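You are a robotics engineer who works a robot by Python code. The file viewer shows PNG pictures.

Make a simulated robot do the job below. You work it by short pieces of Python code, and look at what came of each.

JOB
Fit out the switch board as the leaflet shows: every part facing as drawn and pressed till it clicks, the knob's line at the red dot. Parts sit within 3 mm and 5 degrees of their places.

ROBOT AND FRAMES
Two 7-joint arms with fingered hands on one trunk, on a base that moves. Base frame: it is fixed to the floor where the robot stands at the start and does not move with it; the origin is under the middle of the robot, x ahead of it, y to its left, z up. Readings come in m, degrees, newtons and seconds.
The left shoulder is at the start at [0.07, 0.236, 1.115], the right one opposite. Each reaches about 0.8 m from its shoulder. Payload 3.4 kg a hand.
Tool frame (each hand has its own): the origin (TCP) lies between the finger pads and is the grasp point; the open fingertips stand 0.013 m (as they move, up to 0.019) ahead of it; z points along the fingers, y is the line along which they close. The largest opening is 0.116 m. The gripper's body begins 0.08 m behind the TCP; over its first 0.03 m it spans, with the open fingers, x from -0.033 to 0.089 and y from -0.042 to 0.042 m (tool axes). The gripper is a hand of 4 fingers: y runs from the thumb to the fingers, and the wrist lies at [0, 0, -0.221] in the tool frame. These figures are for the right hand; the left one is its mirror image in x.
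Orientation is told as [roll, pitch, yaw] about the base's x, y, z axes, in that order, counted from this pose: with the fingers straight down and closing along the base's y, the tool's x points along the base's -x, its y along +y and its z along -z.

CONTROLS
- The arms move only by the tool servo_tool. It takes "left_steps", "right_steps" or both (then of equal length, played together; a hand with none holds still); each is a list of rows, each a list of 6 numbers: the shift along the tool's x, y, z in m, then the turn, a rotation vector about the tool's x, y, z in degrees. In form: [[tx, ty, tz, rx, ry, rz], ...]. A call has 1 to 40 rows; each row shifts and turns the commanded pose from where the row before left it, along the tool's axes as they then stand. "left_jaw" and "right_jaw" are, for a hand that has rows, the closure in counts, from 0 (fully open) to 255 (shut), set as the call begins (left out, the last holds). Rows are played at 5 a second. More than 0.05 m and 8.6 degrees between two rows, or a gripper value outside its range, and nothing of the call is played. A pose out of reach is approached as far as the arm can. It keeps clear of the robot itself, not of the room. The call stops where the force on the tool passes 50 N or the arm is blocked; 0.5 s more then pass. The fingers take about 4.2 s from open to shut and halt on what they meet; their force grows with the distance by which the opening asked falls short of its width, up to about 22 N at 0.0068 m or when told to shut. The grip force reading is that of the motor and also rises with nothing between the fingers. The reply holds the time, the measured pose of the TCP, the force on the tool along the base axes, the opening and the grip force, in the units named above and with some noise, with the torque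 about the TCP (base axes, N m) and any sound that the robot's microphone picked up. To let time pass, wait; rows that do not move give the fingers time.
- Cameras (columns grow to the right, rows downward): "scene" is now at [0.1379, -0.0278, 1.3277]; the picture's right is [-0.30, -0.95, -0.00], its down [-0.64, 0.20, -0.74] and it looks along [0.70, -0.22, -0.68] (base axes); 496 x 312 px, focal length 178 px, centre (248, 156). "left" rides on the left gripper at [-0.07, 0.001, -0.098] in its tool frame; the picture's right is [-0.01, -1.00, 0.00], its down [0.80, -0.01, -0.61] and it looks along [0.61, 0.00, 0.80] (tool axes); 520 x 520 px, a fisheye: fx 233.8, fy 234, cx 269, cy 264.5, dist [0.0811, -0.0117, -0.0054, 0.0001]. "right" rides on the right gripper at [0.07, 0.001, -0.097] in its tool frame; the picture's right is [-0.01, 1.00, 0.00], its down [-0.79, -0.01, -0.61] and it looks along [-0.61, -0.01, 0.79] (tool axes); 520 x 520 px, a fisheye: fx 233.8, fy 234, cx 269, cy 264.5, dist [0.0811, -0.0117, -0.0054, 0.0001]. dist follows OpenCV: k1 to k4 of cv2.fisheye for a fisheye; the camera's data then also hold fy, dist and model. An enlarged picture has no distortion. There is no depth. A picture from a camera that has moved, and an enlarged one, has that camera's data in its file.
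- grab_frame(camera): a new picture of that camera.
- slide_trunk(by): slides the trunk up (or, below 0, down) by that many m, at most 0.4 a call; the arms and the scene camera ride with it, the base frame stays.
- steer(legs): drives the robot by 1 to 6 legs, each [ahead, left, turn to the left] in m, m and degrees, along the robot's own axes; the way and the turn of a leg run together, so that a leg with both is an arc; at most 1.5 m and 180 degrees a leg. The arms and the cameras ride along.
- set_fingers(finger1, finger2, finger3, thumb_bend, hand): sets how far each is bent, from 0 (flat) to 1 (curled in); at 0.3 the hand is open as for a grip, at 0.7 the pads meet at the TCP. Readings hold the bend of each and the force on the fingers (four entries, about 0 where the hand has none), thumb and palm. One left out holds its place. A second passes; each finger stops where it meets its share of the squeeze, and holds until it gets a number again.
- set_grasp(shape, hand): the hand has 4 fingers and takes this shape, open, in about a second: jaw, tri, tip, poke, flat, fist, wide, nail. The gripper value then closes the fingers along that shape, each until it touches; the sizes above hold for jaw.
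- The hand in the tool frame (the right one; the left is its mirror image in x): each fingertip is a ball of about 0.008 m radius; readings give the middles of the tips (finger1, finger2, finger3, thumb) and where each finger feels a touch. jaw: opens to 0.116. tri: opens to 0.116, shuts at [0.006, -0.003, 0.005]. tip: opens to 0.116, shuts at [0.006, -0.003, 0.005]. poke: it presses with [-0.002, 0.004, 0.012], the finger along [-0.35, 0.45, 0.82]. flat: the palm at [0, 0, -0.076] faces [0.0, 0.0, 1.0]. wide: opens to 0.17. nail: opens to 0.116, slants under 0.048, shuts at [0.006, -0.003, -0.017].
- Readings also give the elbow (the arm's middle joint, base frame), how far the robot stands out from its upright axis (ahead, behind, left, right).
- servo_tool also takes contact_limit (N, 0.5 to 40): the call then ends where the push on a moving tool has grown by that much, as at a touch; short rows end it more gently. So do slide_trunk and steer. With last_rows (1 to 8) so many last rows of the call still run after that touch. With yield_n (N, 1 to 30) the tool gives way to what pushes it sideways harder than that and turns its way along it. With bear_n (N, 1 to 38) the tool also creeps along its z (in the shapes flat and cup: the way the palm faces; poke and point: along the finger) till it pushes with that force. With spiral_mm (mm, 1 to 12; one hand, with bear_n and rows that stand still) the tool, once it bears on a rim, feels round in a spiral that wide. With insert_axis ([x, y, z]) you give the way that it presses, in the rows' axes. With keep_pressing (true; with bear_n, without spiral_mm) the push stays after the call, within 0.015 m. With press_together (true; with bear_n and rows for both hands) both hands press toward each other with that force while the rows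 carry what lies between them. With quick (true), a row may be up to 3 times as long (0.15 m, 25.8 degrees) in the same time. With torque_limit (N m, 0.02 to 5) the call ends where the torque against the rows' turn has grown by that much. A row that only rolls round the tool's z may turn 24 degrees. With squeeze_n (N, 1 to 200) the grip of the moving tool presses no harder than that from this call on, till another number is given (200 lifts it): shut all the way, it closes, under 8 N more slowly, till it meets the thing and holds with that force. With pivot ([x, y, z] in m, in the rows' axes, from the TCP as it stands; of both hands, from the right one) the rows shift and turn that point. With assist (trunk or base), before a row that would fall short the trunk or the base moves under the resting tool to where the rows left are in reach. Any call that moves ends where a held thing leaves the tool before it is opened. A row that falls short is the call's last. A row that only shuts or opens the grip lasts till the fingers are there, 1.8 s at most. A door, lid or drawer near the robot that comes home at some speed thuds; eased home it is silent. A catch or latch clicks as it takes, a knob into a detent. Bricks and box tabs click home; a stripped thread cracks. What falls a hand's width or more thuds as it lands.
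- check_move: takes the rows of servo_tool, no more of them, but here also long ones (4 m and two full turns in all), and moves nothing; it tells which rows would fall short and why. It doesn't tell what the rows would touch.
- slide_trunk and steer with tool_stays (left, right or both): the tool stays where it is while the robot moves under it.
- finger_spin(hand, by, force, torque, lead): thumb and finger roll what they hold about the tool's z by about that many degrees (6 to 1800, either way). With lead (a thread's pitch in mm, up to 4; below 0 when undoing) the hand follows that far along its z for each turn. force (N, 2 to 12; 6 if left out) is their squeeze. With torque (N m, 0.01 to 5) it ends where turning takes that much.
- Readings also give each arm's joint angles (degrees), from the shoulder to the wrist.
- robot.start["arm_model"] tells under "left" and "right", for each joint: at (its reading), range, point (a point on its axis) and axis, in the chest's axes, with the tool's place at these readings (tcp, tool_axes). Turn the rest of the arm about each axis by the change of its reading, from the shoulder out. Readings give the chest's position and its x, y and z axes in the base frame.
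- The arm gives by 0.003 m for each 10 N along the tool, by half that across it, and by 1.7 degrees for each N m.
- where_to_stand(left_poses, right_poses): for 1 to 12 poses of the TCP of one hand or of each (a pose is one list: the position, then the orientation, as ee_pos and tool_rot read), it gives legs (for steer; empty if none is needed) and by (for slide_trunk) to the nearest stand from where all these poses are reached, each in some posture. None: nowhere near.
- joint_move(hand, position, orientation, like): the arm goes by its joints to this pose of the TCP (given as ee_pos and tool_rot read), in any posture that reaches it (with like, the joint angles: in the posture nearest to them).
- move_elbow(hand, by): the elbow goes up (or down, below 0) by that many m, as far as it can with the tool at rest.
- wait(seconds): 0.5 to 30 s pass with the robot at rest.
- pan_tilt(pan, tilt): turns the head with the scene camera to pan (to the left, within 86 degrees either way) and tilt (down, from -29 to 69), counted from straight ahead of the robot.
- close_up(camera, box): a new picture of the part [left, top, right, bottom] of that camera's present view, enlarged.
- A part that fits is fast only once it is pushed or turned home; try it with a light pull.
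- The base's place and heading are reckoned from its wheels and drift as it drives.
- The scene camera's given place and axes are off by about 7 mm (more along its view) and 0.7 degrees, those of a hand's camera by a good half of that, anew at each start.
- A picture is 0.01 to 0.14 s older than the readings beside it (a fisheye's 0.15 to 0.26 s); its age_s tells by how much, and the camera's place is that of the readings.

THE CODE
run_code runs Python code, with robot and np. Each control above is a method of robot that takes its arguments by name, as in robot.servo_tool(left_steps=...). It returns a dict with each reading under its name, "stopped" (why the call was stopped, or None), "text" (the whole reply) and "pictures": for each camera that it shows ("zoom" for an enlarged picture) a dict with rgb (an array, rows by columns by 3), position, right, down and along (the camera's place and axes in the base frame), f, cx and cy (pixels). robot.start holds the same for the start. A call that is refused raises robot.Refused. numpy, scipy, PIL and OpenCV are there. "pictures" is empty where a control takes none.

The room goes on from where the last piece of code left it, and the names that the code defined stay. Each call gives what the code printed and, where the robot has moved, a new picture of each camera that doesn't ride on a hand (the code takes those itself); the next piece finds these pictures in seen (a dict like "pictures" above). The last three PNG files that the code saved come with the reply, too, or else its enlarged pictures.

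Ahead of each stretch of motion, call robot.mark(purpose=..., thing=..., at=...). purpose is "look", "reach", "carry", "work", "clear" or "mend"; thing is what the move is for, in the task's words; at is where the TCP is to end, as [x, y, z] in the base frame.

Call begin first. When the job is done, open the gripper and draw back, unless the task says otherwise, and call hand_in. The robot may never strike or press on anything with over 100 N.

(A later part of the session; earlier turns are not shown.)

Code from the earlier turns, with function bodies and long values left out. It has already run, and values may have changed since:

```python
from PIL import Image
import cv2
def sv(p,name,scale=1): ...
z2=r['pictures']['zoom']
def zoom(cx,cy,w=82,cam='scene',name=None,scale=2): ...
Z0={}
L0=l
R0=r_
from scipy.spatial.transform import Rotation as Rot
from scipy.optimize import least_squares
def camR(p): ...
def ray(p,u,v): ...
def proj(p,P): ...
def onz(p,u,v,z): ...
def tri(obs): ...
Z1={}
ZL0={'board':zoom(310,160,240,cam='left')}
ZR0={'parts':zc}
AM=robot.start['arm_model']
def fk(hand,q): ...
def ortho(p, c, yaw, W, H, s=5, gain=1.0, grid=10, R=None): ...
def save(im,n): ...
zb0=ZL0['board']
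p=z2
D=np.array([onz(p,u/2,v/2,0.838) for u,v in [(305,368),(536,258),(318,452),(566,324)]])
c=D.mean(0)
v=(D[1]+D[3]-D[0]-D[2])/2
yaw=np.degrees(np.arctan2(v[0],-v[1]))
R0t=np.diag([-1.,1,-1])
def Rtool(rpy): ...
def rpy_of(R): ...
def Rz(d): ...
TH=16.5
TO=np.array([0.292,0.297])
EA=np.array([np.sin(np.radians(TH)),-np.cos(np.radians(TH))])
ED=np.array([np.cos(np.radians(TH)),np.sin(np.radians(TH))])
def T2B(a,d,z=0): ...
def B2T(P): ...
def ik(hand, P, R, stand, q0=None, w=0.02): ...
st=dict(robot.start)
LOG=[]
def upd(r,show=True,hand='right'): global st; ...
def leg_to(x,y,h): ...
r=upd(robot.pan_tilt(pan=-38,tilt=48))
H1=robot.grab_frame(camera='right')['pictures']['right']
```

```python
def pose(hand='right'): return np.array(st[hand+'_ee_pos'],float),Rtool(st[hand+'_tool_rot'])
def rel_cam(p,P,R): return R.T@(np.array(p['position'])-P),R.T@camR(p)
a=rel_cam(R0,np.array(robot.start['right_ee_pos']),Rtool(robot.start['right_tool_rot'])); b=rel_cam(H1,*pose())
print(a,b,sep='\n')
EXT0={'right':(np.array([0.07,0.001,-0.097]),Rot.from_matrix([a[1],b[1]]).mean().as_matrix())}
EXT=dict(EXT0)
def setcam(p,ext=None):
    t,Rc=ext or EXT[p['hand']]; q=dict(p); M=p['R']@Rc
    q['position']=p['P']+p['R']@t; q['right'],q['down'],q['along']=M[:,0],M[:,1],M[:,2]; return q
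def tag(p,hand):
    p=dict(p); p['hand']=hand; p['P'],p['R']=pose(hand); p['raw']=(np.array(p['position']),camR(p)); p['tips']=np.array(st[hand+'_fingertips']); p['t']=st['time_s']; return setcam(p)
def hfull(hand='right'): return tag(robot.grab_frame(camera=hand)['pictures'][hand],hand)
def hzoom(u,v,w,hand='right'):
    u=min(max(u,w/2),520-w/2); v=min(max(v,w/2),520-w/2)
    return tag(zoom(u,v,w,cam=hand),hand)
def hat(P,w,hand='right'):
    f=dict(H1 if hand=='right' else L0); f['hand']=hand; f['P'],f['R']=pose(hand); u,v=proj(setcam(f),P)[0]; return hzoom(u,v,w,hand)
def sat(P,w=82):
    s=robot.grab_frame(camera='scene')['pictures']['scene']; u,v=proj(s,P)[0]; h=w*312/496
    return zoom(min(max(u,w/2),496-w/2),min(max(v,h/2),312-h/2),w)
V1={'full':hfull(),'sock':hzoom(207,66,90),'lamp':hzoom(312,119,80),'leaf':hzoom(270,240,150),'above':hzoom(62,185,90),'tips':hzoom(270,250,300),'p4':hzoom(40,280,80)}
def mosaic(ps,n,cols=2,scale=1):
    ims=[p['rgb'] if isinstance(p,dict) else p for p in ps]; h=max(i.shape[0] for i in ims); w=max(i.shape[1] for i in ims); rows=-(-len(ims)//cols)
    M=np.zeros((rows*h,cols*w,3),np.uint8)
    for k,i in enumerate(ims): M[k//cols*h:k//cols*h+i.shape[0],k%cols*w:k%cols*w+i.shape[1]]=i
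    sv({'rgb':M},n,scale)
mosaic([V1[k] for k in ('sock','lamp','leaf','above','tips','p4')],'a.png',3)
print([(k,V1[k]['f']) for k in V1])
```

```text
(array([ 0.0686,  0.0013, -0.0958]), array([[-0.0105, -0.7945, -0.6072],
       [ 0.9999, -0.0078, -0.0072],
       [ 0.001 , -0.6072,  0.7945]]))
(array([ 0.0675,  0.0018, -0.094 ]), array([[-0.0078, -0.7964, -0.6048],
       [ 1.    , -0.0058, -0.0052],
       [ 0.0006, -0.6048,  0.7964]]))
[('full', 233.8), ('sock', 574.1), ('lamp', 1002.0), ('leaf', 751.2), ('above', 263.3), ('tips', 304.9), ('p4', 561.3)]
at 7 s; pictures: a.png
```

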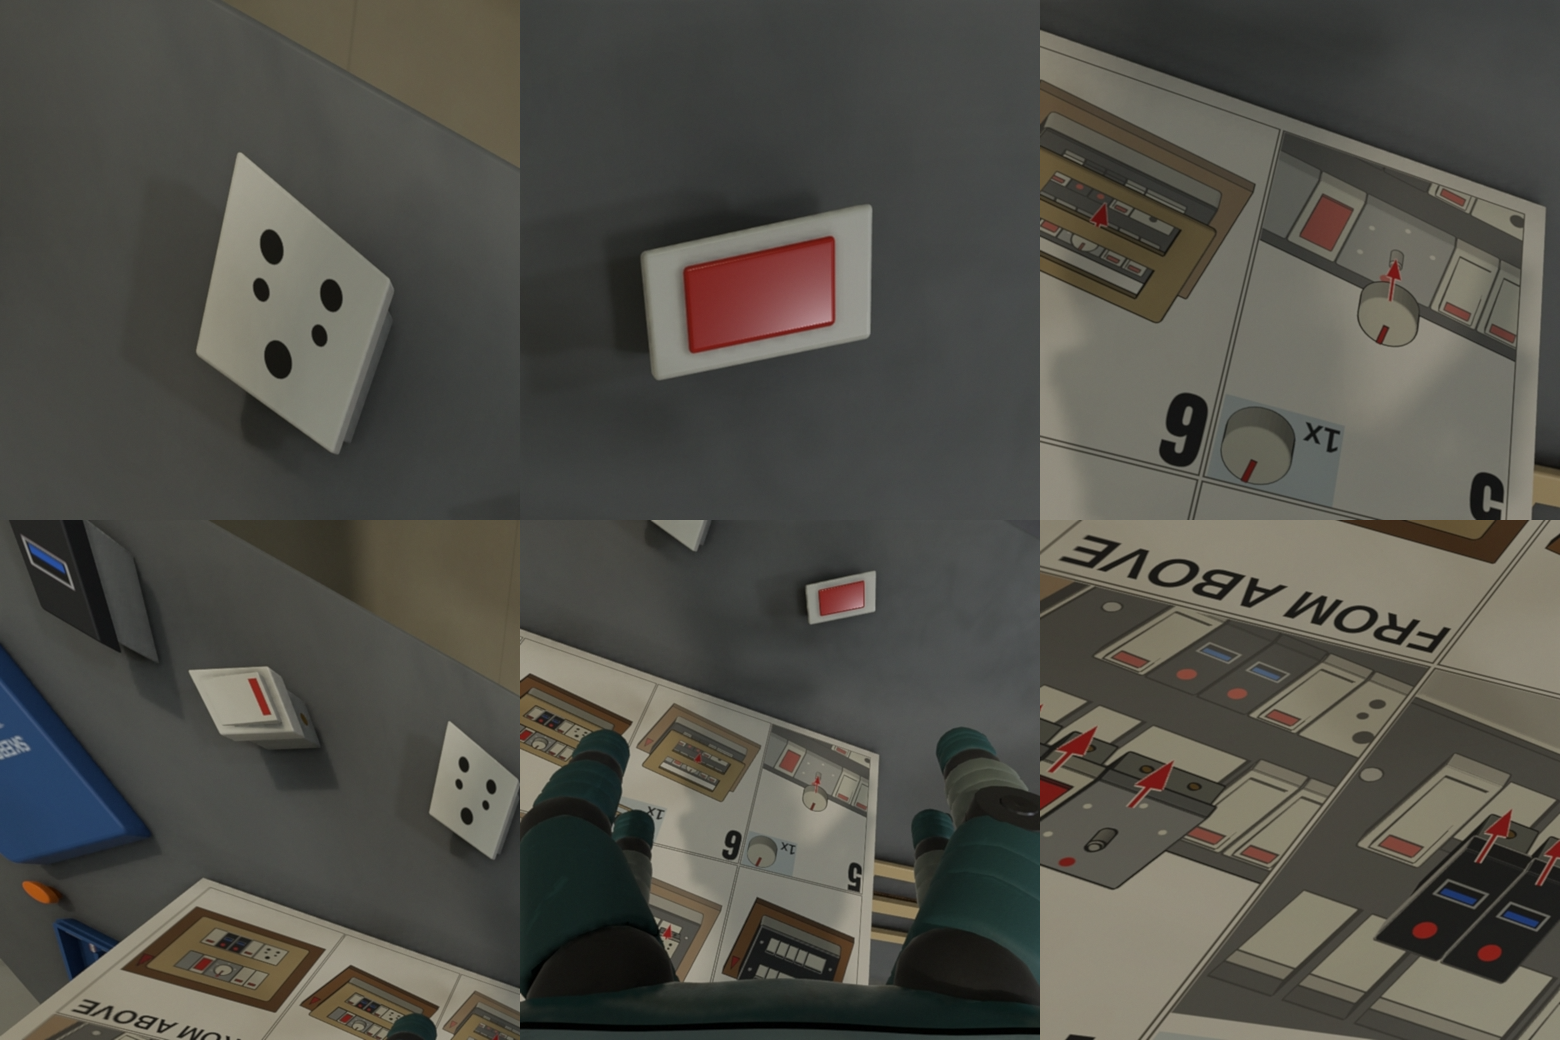

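```python
p=V1['sock']
for z in (0.805,0.81,0.815,0.82):
    C=np.array([onz(p,u,v,z) for u,v in [(238,151),(391,280),(336,455),(196,353)]]); print(z,C.mean(0),np.linalg.norm(C-np.roll(C,1,0),axis=1))
pr=dict(ZR0['parts']); pr['hand']='right'; pr['P']=np.array([0.3313,-0.4792,0.9592]); pr['R']=Rtool([0.1,0.1,0]); pr=setcam(pr)
for a_,b_ in [((278,359),(858,477)),((271,247),(821,415)),((331,295),(906,411))]:
    print(tri([(p,*a_),(pr,b_[0]/2,b_[1]/2)]))
Cl=np.array([onz(V1['lamp'],u-520,v,0.81) for u,v in [(640,251),(872,204),(871,337),(655,380)]]); print(Cl.mean(0),np.linalg.norm(Cl-np.roll(Cl,1,0),axis=1))
C=np.array([onz(p,u,v,0.81) for u,v in [(238,151),(391,280),(336,455),(196,353)]])
mosaic([ortho(p,C.mean(0),3,70,70,s=8,gain=1.3),ortho(V1['lamp'],Cl.mean(0),-45,70,70,s=8,gain=1.3)],'a.png')
```

```text
0.805 [ 0.55   -0.3858  0.805 ] [0.0446 0.0449 0.045  0.046 ]
0.81 [ 0.55   -0.3843  0.81  ] [0.0437 0.044  0.0441 0.045 ]
0.815 [ 0.55   -0.3828  0.815 ] [0.0428 0.0432 0.0432 0.0441]
0.82 [ 0.5501 -0.3813  0.82  ] [0.0419 0.0423 0.0423 0.0432]
(array([ 0.5608, -0.3848,  0.8109]), [0.0011, 0.0011])
(array([ 0.5411, -0.3956,  0.8103]), [0.001, 0.001])
(array([ 0.5394, -0.3777,  0.8109]), [0.001, 0.001])
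[ 0.5341 -0.2709  0.81  ] [0.0222 0.045  0.0219 0.0447]
at 7 s; pictures: a.png
```

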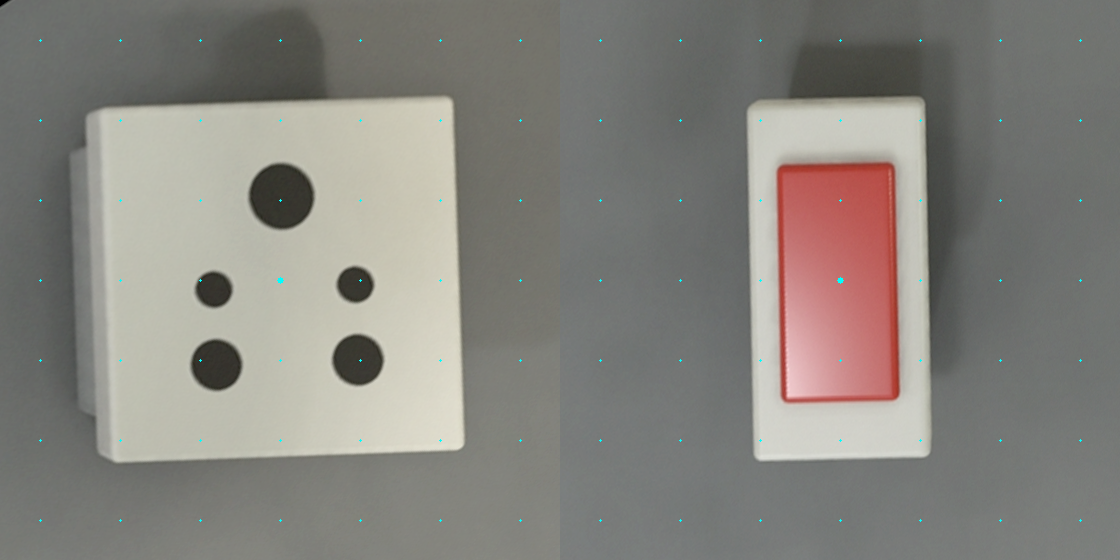

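```python
from scipy.spatial.transform import Slerp
def rows_from(P0,Rs0,poses):
    rows=[]; P,R=P0,Rs0
    for Pn,Rn in poses:
        rows.append([float(x) for x in np.r_[R.T@(Pn-P),Rot.from_matrix(R.T@Rn).as_rotvec(degrees=True)]]); P,R=Pn,Rn
    return rows
def plan(wps,hand='right',v=0.04,w=8.0,start=None,rnd=0.04,nmin=2):
    # wps: list of (P, rpy) ; rpy interpolated linearly (so yaw may run past 180)
    P0=np.array(st[hand+'_ee_pos'],float); e0=np.array(st[hand+'_tool_rot'],float)
    if start is not None: P0,e0=np.array(start[0],float),np.array(start[1],float)
    if hand in YAW: e0[2]+=360*round((YAW[hand]-e0[2])/360)
    K=np.array([np.r_[P0,e0]]+[np.r_[p,e] for p,e in wps],float)
    pts=[K[0]]
    for i in range(1,len(K)-1):
        la=np.linalg.norm(K[i,:3]-K[i-1,:3]); lb=np.linalg.norm(K[i+1,:3]-K[i,:3])
        A=K[i]+(K[i-1]-K[i])*min(0.5,rnd/max(la,1e-6)); B=K[i]+(K[i+1]-K[i])*min(0.5,rnd/max(lb,1e-6))
        for t in np.linspace(0,1,12): pts.append((1-t)**2*A+2*t*(1-t)*K[i]+t*t*B)
    pts.append(K[-1]); pts=np.array(pts); d=np.diff(pts,axis=0)
    cost=np.maximum(np.linalg.norm(d[:,:3],axis=1)/v,np.linalg.norm(d[:,3:],axis=1)/w)+1e-9; s=np.r_[0,np.cumsum(cost)]
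    n=nmin
    while True:
        sp=np.minimum(1,np.minimum(np.arange(n)+0.6,n-np.arange(n)-0.6)/2.2)
        if sp.sum()>=s[-1]: break
        n+=1
    si=np.cumsum(sp)/sp.sum()*s[-1]
    Q=np.array([np.interp(si,s,pts[:,j]) for j in range(6)]).T
    return rows_from(P0,Rtool(e0),[(q[:3],Rtool(q[3:])) for q in Q]),Q
YAW={}; TGT={}
def jawc(wd): return int(round(255*(1-wd/0.116)))
def go(wps,hand='right',jaw=None,v=0.04,w=8.0,check=True,start=None,still=0,rnd=0.04,show=True,**kw):
    rows,Q=plan(wps,hand,v,w,start,rnd); rows=rows+[[0.]*6]*still
    assert len(rows)<=40,len(rows)
    if check:
        c=robot.check_move(**{hand+'_steps':rows})
        if 'every row is in reach' not in c['text']: print(c['text']); raise RuntimeError('not in reach')
    a={hand+'_steps':rows}
    if jaw is not None: a[hand+'_jaw']=jaw
    r=upd(robot.servo_tool(**a,**kw),show,hand); YAW[hand]=Q[-1,5]; TGT[hand]=(Q[-1,:3],Q[-1,3:])
    if show: print('   rows',len(rows),'err mm',((np.array(r[hand+'_ee_pos'])-Q[-1,:3])*1000).round(1))
    return r
robot.mark(purpose='reach',thing='socket',at=[0.550,-0.385,0.815])
r=go([([0.550,-0.385,0.865],[0,0,5])],jaw=jawc(0.066),still=2)
print(r['right_fingertips'],r['right_bend'],r['pictures'].keys())
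V2={'full':hfull(),'sock':hat([0.55,-0.385,0.808],130),'lamp':hat([0.534,-0.271,0.81],110),'leaf':hzoom(270,320,130),'tips':hzoom(270,240,220)}
mosaic([V2[k] for k in V2],'a.png',3)
```

```text
t 10.2 stopped None | {'left_mean force': [-0.09, -0.18, -0.02], 'right_mean force': [-0.13, 0.22, -0.08], "right joints allow a turn about the tool's z of": [270.0, -100.0]}
   ee_pos=[0.5494, -0.3868, 0.8667] tool_rot=[0.1, 0.3, 5.2] contact_force=[0.1, 0.5, -0.2] width=0.0651 grasp_force=0.1 finger forces=[0.0, 0.0, 0.1, 0.1, 0.0, 0.1] joint angles=[52.6, 131.2, -77.5, 121.3, 103.0, -63.9, -68.6] elbow=[0.2881, -0.4851, 1.2177] base [0.059, -0.0807, 36.6] chest [0.0584, -0.0851, 1.1153]
   rows 9 err mm [-0.6 -1.8  1.7]
[[0.0189, 0.0408, 0.0051], [-0.0195, 0.0402, 0.0058], [-0.0199, -0.0401, 0.0048], [0.0193, -0.0406, 0.0052]] [0.48, 0.48, 0.48, 0.48] dict_keys([])
at 10 s; pictures: scene, a.png
```

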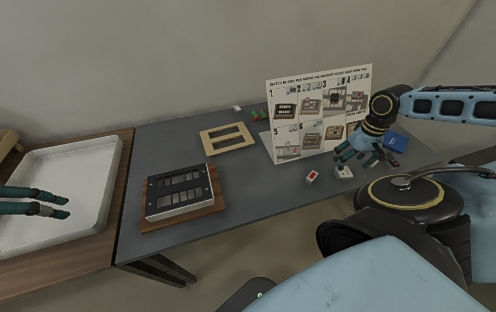

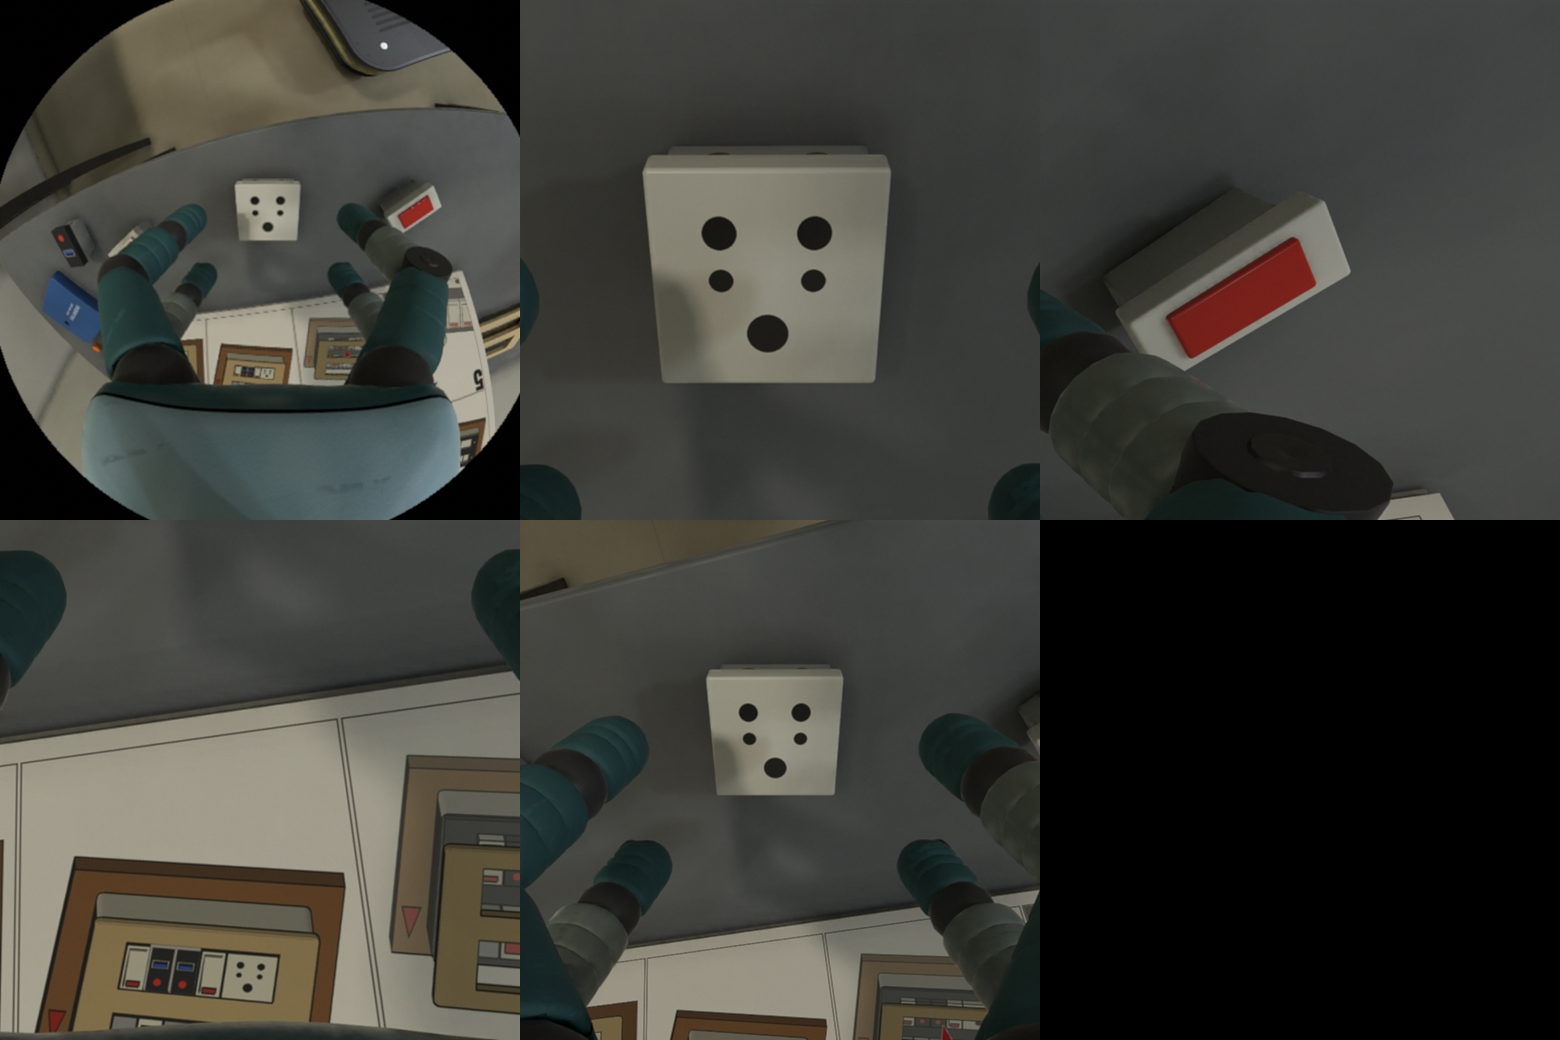

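```python
def sphere_outline(p,C,r,n=72):
    o=np.array(p['position']); d=C-o; L=np.linalg.norm(d); d/=L; a=np.cross(d,[0.3,0.5,0.1]); a/=np.linalg.norm(a); b=np.cross(d,a)
    t=np.linspace(0,2*np.pi,n); s=r/L; c=np.sqrt(1-s*s)
    return proj(p,o+c*d+s*(np.outer(np.cos(t),a)+np.outer(np.sin(t),b)))
def bright(im,g=1.3): return (255*np.clip(im/255.*g,0,1)**0.7).astype(np.uint8)
def over(p,polys,sc=2,g=1.3,col=(255,255,0)):
    im=cv2.resize(bright(p['rgb'],g),None,fx=sc,fy=sc,interpolation=cv2.INTER_CUBIC)
    for q in polys: cv2.polylines(im,[np.round((q*sc-0.5)*16).astype(np.int32)],False,col,1,cv2.LINE_AA,4)
    return im
p=V2['tips']; yy=0.0651/2+0.008
TP=np.array([[0.019,yy,0.005],[-0.019,yy,0.005],[-0.019,-yy,0.005],[0.019,-yy,0.005]])
save(over(p,[sphere_outline(p,p['P']+p['R']@t,0.008) for t in TP],3),'a.png')
```

```text
at 10 s; pictures: a.png
```

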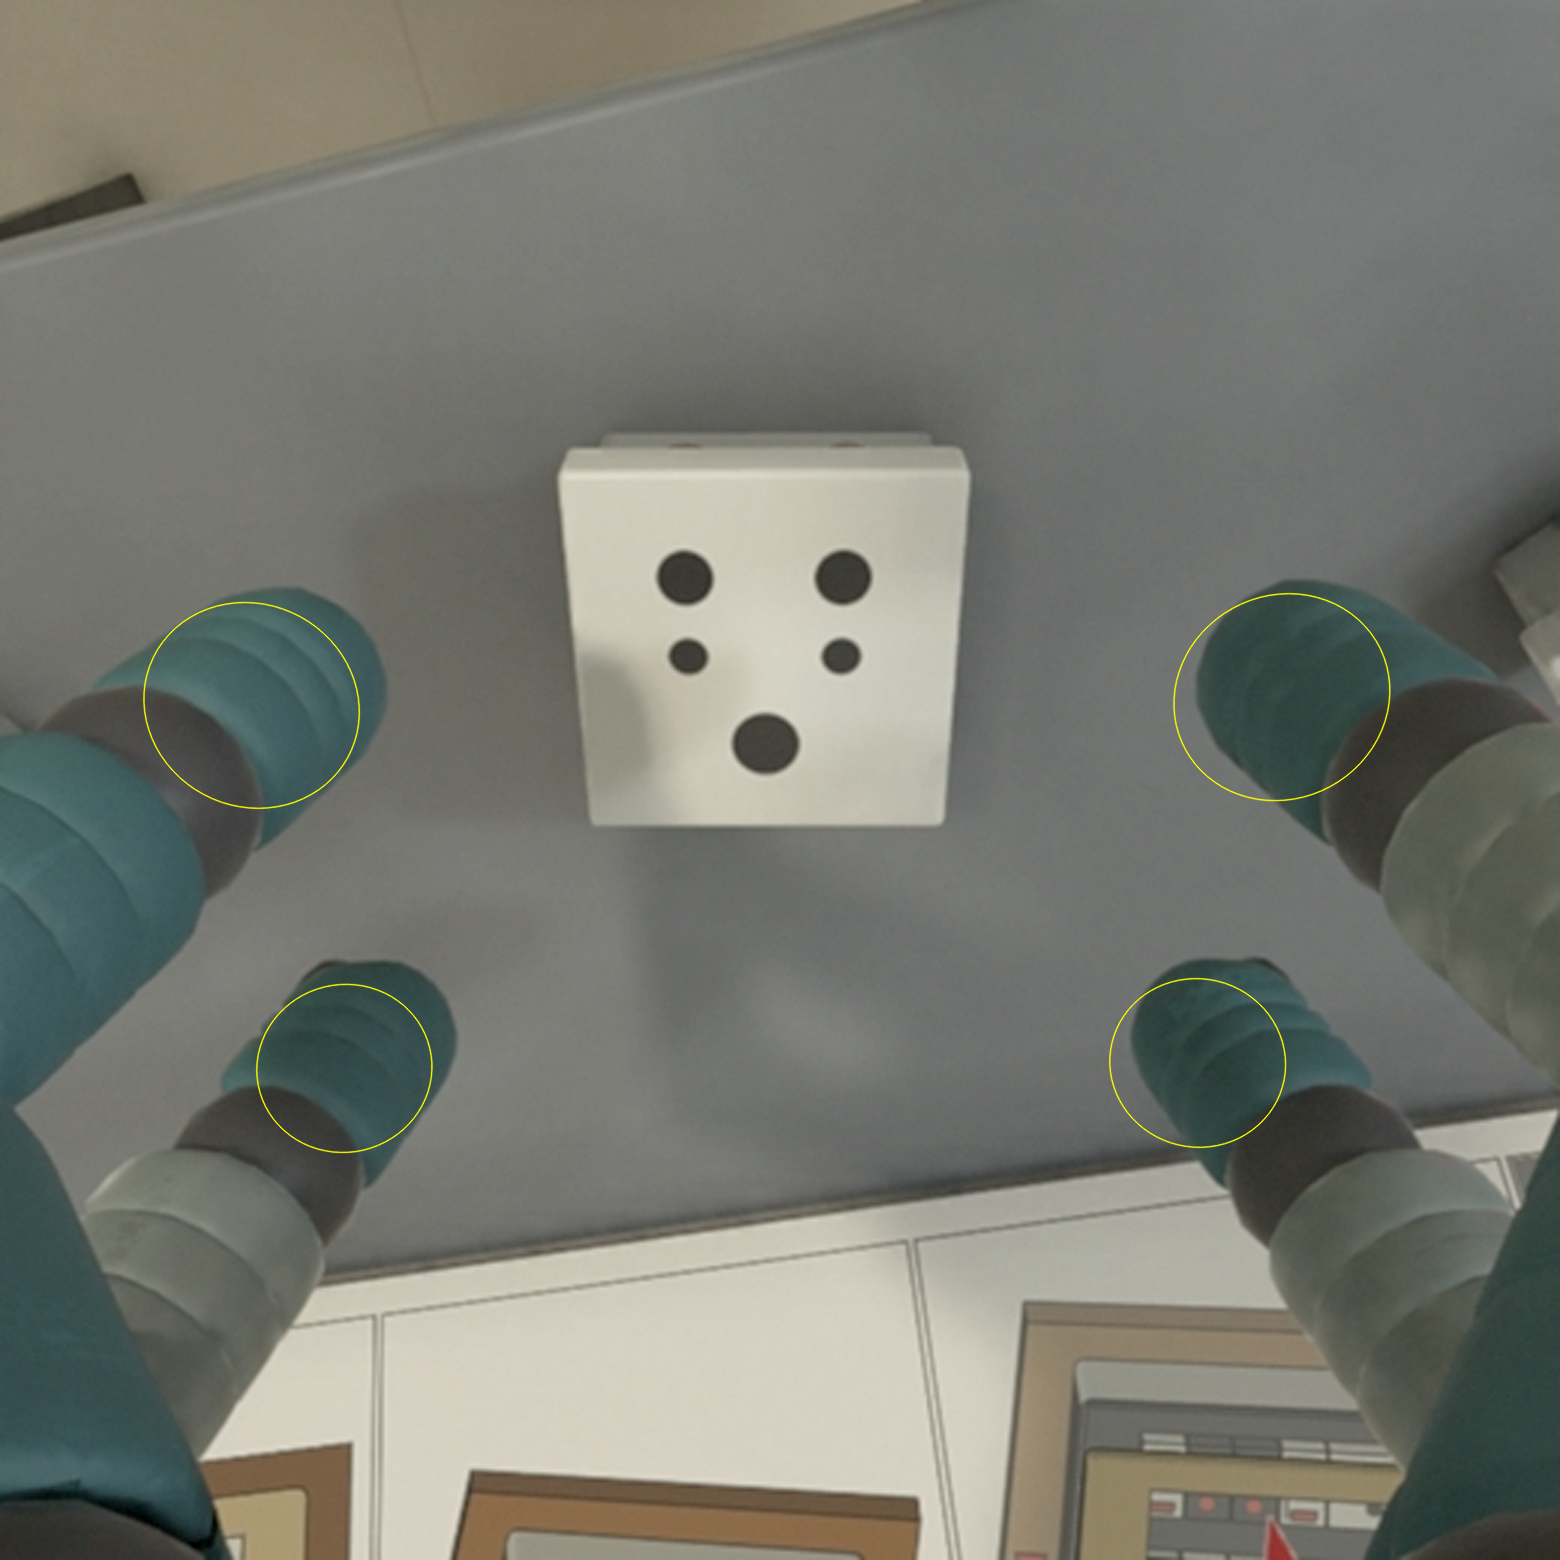

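```python
from scipy import ndimage as ndi
def samp(im,uv): return ndi.map_coordinates(im,[uv[...,1]-0.5,uv[...,0]-0.5],order=1,mode='nearest')
def tip_edges(p,width,shift):
    yy=width/2+0.008; out=[]
    im=p['rgb'].astype(float); teal=ndi.gaussian_filter((im[...,1]+im[...,2])/2-im[...,0],0.8)/ (ndi.gaussian_filter(im.mean(2),0.8)+5); red=ndi.gaussian_filter(im[...,0],0.7)
    for t in np.array([[0.019,yy,0.005],[-0.019,yy,0.005],[-0.019,-yy,0.005],[0.019,-yy,0.005]]):
        o=sphere_outline(p,p['P']+p['R']@t,0.008,49)[:-1]+np.array(shift)*p['f']; c=o.mean(0)
        for q in o:
            n=(q-c)/np.linalg.norm(q-c); ang=np.degrees(np.arctan2(-n[1],n[0]*-np.sign(t[1])))
            if -10<ang<(95 if t[0]>0 else 75):
                s=np.arange(-5,5,0.1); pr=samp(red,q+np.outer(s,n)); g=np.gradient(pr); k=g.argmax()
                if 3<k<96: out.append((t,q+s[k]*n))
    return out
TE=[(V2['tips'],tip_edges(V2['tips'],0.0651,(0.0175,-0.014))),(V1['tips'],tip_edges(V1['tips'],0.1161,(0.0175,-0.014)))]
def blob(p,u,v,r,dark=True,ch=None):
    im=p['rgb'].astype(float); g=im.mean(2) if ch is None else im@np.array(ch)
    for it in range(2):
        x0,y0=max(int(u-r),0),max(int(v-r),0); w=g[y0:int(v+r)+1,x0:int(u+r)+1]
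        c=ndi.gaussian_filter(g,1)[int(v),int(u)]; bg=np.median(np.r_[w[0],w[-1],w[:,0],w[:,-1]])
        a=np.clip((w-bg)/(c-bg),0,1); lab,_=ndi.label(a>0.5); m=ndi.binary_dilation(lab==lab[int(v)-y0,int(u)-x0],iterations=2)
        a=np.clip((a-0.3)/0.4,0,1)*m; cy,cx=ndi.center_of_mass(a); u,v=cx+x0+0.5,cy+y0+0.5
    return np.array([u,v])
TR=[]
for a_,b_ in [((278,359),(247,333)),((271,247),(199,233)),((331,295),(294,233)),((261,290),(201,280)),((319,335),(293,280))]:
    TR.append([(V1['sock'],blob(V1['sock'],*a_,24)),(V2['sock'],blob(V2['sock'],*b_,27))])
for t in TR: print(tri([(p,*uv) for p,uv in t]))
sift=cv2.SIFT_create(contrastThreshold=0.02)
def match(pa,pb,tol=0.003):
    ka,da=sift.detectAndCompute(cv2.cvtColor(bright(pa['rgb']),cv2.COLOR_RGB2GRAY),None); kb,db=sift.detectAndCompute(cv2.cvtColor(bright(pb['rgb']),cv2.COLOR_RGB2GRAY),None)
    out=[]
    for m,n in cv2.BFMatcher().knnMatch(da,db,k=2):
        if m.distance<0.7*n.distance:
            ua=np.array(ka[m.queryIdx].pt)+0.25; ub=np.array(kb[m.trainIdx].pt)+0.25; P,e=tri([(pa,*ua),(pb,*ub)])
            if e[0]<tol and 0.77<P[2]<1.05: out.append(([(pa,ua),(pb,ub)],P,e[0]))
    return out
M=match(V1['tips'],V2['leaf'])+match(V1['leaf'],V2['leaf'])+match(V1['above'],V2['leaf'])
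print(len(M),[(B2T(m[1]),m[2]) for m in M][:30])
mosaic([over(p,[np.array([q,q+0.3]) for t,q in E],2) for p,E in TE],'a.png')
```

```text
(array([ 0.5611, -0.3853,  0.809 ]), [0.0012, 0.0012])
(array([ 0.5411, -0.396 ,  0.8087]), [0.0012, 0.0012])
(array([ 0.5396, -0.3782,  0.8087]), [0.0011, 0.0011])
(array([ 0.5505, -0.3952,  0.8089]), [0.0012, 0.0012])
(array([ 0.549 , -0.3774,  0.8089]), [0.0011, 0.0011])
19 [(array([0.8038, 0.1965, 0.8325]), 0.0014), (array([0.7764, 0.204 , 0.8433]), 0.0016), (array([0.7762, 0.2025, 0.8408]), 0.0014), (array([0.7652, 0.2039, 0.8451]), 0.0012), (array([0.6994, 0.2084, 0.8543]), 0.0009), (array([0.6994, 0.2084, 0.8543]), 0.0009), (array([0.6934, 0.1924, 0.8257]), 0.0012), (array([0.6896, 0.193 , 0.8261]), 0.0013), (array([0.6927, 0.2014, 0.8414]), 0.0012), (array([0.6955, 0.1931, 0.8268]), 0.0012), (array([0.6942, 0.1921, 0.8251]), 0.0011), (array([0.6942, 0.1921, 0.8251]), 0.0011), (array([0.6913, 0.1971, 0.8336]), 0.0012), (array([0.6935, 0.1924, 0.8258]), 0.0011), (array([0.6875, 0.2184, 0.8128]), 0.001), (array([0.6897, 0.1929, 0.8262]), 0.0012), (array([0.6889, 0.1927, 0.8258]), 0.0012), (array([0.6879, 0.1926, 0.8256]), 0.0012), (array([0.695 , 0.1987, 0.8369]), 0.0014)]
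at 10 s; pictures: none, as the robot has not moved
```

```python
TR+= [m[0] for m in M if abs(B2T(m[1])[1]-0.2184)>0.001]
def ext_of(x,hand='right'):
    t,Rc=EXT0[hand]; return t+x[:3]/1000,Rot.from_rotvec(x[3:6],degrees=True).as_matrix()@Rc
def calib(TR,TE,hand='right',sp=0.3,sr=0.08):
    ts=sorted({p['t'] for t in TR for p,_ in t}); X0=np.array([tri([(setcam(p),*uv) for p,uv in t])[0] for t in TR])
    def f(x):
        ext=ext_of(x,hand); res=[x[:3]/2.5,x[3:6]/0.3,[x[6]/0.3]]; dv=x[7:7+6*len(ts)].reshape(-1,6); X=X0+x[7+6*len(ts):].reshape(-1,3)/1000
        res+= [dv[:,:3].ravel()/sp,dv[:,3:].ravel()/sr]; cache={}
        for t,P in zip(TR,X):
            for p,uv in t:
                if id(p) not in cache:
                    d=dv[ts.index(p['t'])]; q=dict(p); q['P']=p['P']+d[:3]/1000; q['R']=Rot.from_rotvec(d[3:],degrees=True).as_matrix()@p['R']; cache[id(p)]=setcam(q,ext)
                res.append((proj(cache[id(p)],P)[0]-uv)/0.6)
        for p,E in TE:
            T=np.array([e[0] for e in E]); uv=np.array([e[1] for e in E]); d=np.c_[(uv[:,0]-p['cx'])/p['f'],(uv[:,1]-p['cy'])/p['f'],np.ones(len(uv))]; d=(d/np.linalg.norm(d,axis=1)[:,None])@ext[1].T
            res.append((np.linalg.norm(np.cross(T-ext[0],d),axis=1)*1000-8-x[6])/0.8)
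        return np.concatenate(res)
    s=least_squares(f,np.zeros(7+6*len(ts)+X0.size),loss='soft_l1')
    sd=np.sqrt(np.diag(np.linalg.inv(s.jac.T@s.jac)))
    print('ext',s.x[:7].round(2),'sd',sd[:7].round(2),'rms',np.sqrt(np.mean(s.fun**2)).round(2)); print(s.x[7:7+6*len(ts)].reshape(-1,6).round(2))
    return s,X0+s.x[7+6*len(ts):].reshape(-1,3)/1000
s,X=calib(TR,TE); print(X[:5]); print((s.fun[-100:]*0.8).round(2))
EXT['right']=ext_of(s.x)
zs=X[:5,2].mean()
p=setcam(V2['tips'])
save(over(p,[sphere_outline(p,p['P']+p['R']@t,0.008) for t in TP],2),'cal1.png')
mosaic([ortho(setcam(V1['sock']),[0.55,-0.387,zs],5,60,60,s=10),ortho(setcam(V2['sock']),[0.55,-0.387,zs],5,60,60,s=10)],'cal2.png')
```

```text
ext [-0.74 -0.65 -3.51  0.67  0.26  0.1  -0.33] sd [0.45 0.74 0.71 0.26 0.23 0.16 0.24] rms 0.35
[[ 0.08 -0.21  0.09 -0.08 -0.02  0.03]
 [-0.08  0.21 -0.09  0.03  0.02 -0.01]]
[[ 0.5624 -0.3885  0.8114]
 [ 0.5423 -0.3993  0.8113]
 [ 0.5407 -0.3814  0.8113]
 [ 0.5518 -0.3985  0.8114]
 [ 0.5502 -0.3805  0.8113]]
[-0.2  -0.18 -0.18 -0.07 -0.09 -0.24 -0.23 -0.07  0.08  0.15  0.01 -0.43 -0.05 -0.16 -0.03 -0.13  0.06  0.19  0.18  0.24  0.4   0.45  0.24  0.31
  0.38  0.37  0.2   0.25  0.22  0.17  0.11  0.2  -0.08 -0.01 -0.1  -0.2  -0.1   0.01 -0.23 -0.28 -0.27 -0.3  -0.35 -0.37 -0.34 -0.37 -0.21 -0.09
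 -0.21  0.12 -0.13 -0.13 -0.07  0.04 -0.05 -0.14  0.06 -0.02  0.13  0.2   0.06 -0.04  0.   -0.13 -0.23 -0.06 -0.04 -0.04 -0.12  0.08  0.24  0.24
  0.24  0.33  0.2   0.12  0.23 -0.17 -0.29 -0.11 -0.22  0.03 -0.07  0.01  0.11  0.26 -0.06  0.23 -0.   -0.04 -0.03 -0.14 -0.23 -0.12 -0.13 -0.14
 -0.13 -0.12  0.17  0.24]
at 10 s; pictures: cal1.png, cal2.png
```

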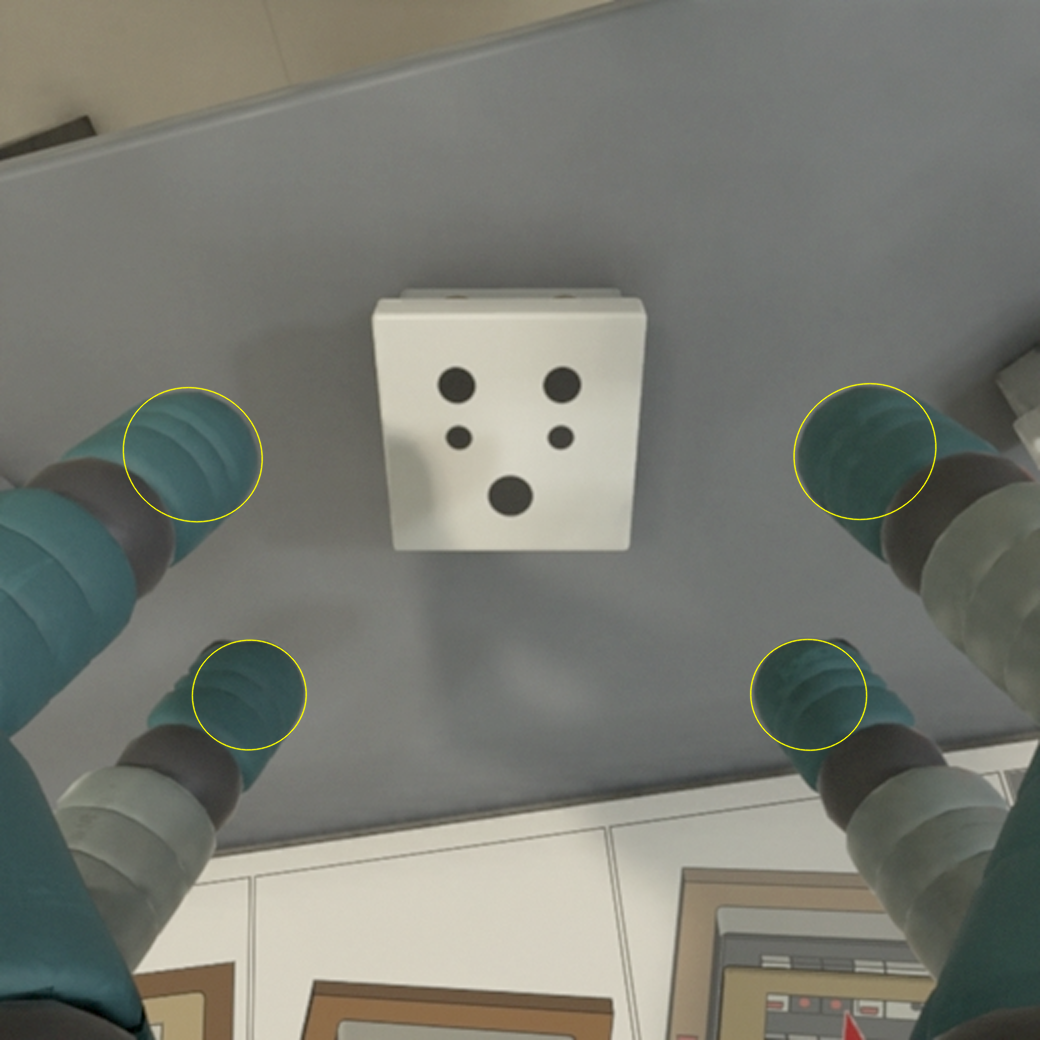

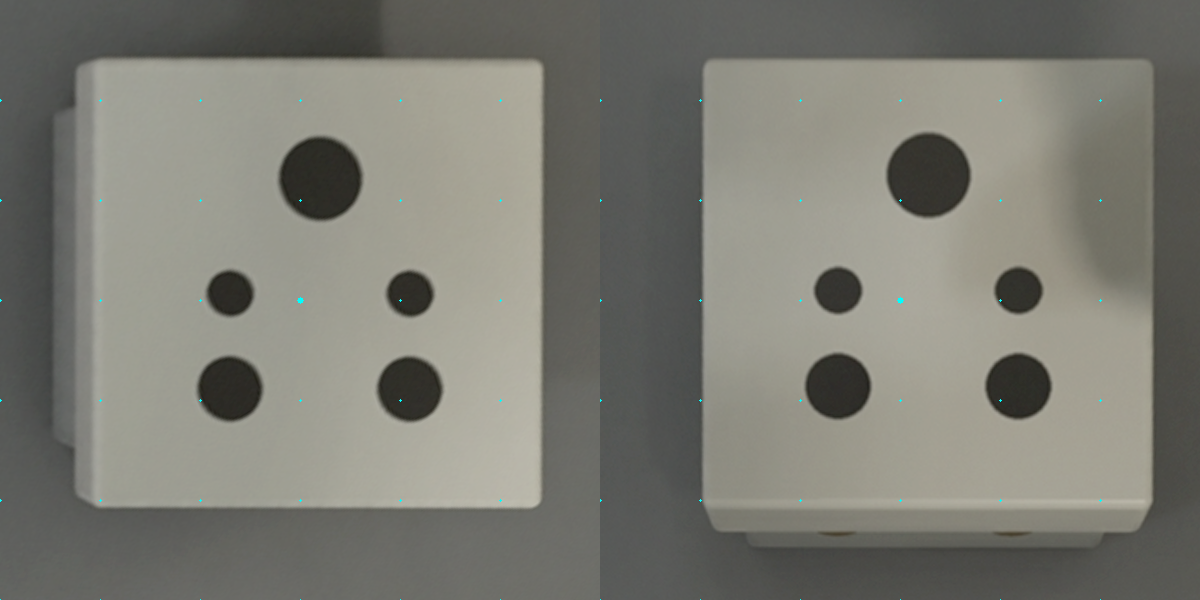

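```python
r=go([([0.552,-0.3892,0.8128],[0,0,5])],v=0.02,still=1)
V3={'sock':hat([0.552,-0.389,0.811],170),'tips':hzoom(270,240,220),'leaf':hzoom(270,350,130)}
mosaic([V3['tips'],ortho(V3['sock'],[0.552,-0.3892,0.8113],5,60,60,s=10)],'a.png')
```

```text
t 11.6 stopped None | {"right joints allow a turn about the tool's z of": [240.0, -100.0]}
   ee_pos=[0.5528, -0.3875, 0.8121] tool_rot=[0.1, -0.1, 4.7] contact_force=[-0.1, 0.4, 0.0] width=0.0651 grasp_force=0.0 finger forces=[0.1, 0.1, 0.0, 0.0, 0.0, 0.0] joint angles=[50.2, 125.3, -84.5, 118.8, 97.6, -55.1, -65.7] elbow=[0.3165, -0.4871, 1.2066] base [0.0591, -0.0807, 36.6] chest [0.0587, -0.0851, 1.1153]
   rows 6 err mm [ 0.8  1.7 -0.7]
at 12 s; pictures: scene, a.png
```

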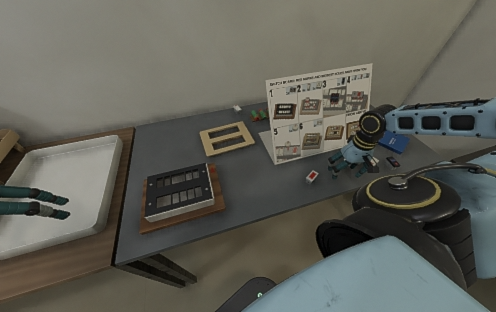

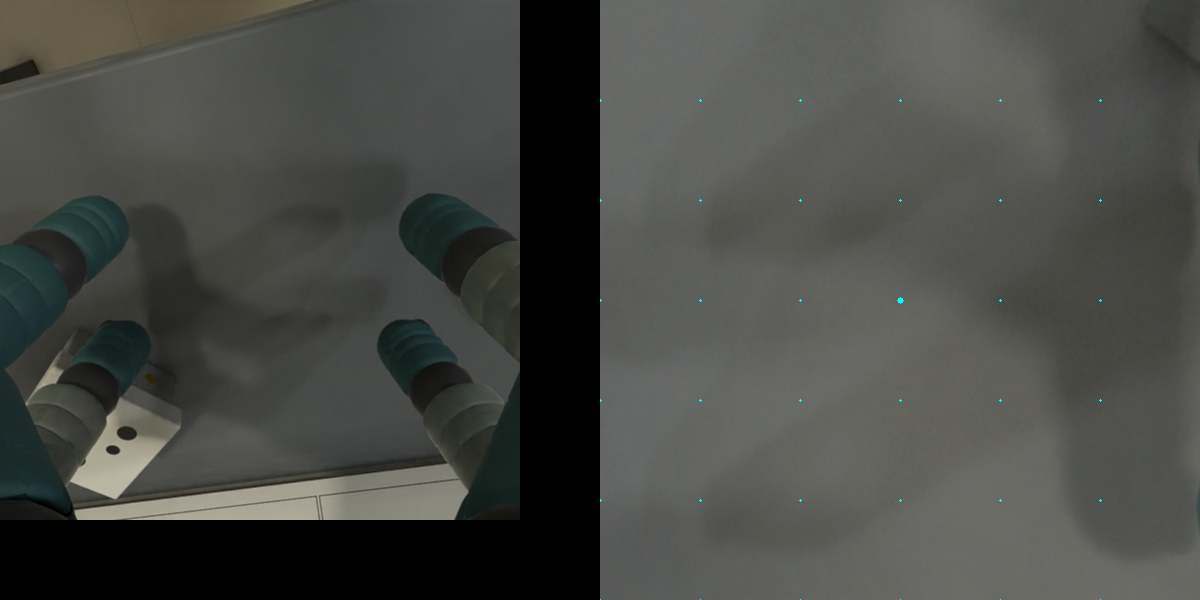

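```python
print(r['text'])
V3['full']=hfull(); V3['s2']=hzoom(195,320,120)
sz=sat([0.58,-0.43,0.8]); 
mosaic([V3['full'],V3['s2']],'a.png',2,1.5); sv(sz,'b.png',2.5)
```

```text
time_s: 11.6
left_ee_pos: [0.3033, 0.3731, 0.9903]
left_tool_rot: [0.1, 0.1, 36.9]
left_contact_force: [0.0, -0.1, 0.3]
left_ft_torque: [0.03, 0.01, 0.01]
left_width: 0.116
left_grasp_force: 0.1
left_shape: jaw
left_bend: [0.3, 0.3, 0.3, 0.3]
left_finger forces: [0.0, 0.0, 0.0, 0.1, 0.1, 0.0]
left_fingertips: [[-0.0187, 0.0661, 0.0059], [0.0195, 0.0663, 0.0048], [0.0189, -0.0663, 0.0049], [-0.0188, -0.066, 0.0054]]
left_joint angles: [77.4, 46.3, -56.7, 101.1, -94.4, 115.2, -38.7]
left_elbow: [0.0266, 0.415, 1.0841]
right_ee_pos: [0.5528, -0.3875, 0.8121]
right_tool_rot: [0.1, -0.1, 4.7]
right_contact_force: [-0.1, 0.4, 0.0]
right_ft_torque: [0.0, -0.02, 0.04]
right_width: 0.0651
right_grasp_force: 0.0
right_shape: jaw
right_bend: [0.48, 0.48, 0.47, 0.48]
right_finger forces: [0.1, 0.1, 0.0, 0.0, 0.0, 0.0]
right_fingertips: [[0.0189, 0.0408, 0.0051], [-0.0195, 0.0402, 0.0058], [-0.0189, -0.0412, 0.0049], [0.0193, -0.0406, 0.0052]]
right_joint angles: [50.2, 125.3, -84.5, 118.8, 97.6, -55.1, -65.7]
right_elbow: [0.3165, -0.4871, 1.2066]
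right joints allow a turn about the tool's z of: [240.0, -100.0]
trunk travel left (down, up): [-0.622, 0.318]
robot x, y, heading: [0.0591, -0.0807, 36.6]
stands out: [0.567, 0.263, 0.492, 0.611]
chest position: [0.0587, -0.0851, 1.1153]
chest axes: [[0.8009, 0.5988, -0.0017], [-0.5988, 0.8009, 0.0009], [0.0019, 0.0003, 1.0]]
head pan, tilt: [-38.0, 47.9]
at 12 s; pictures: a.png, b.png
```

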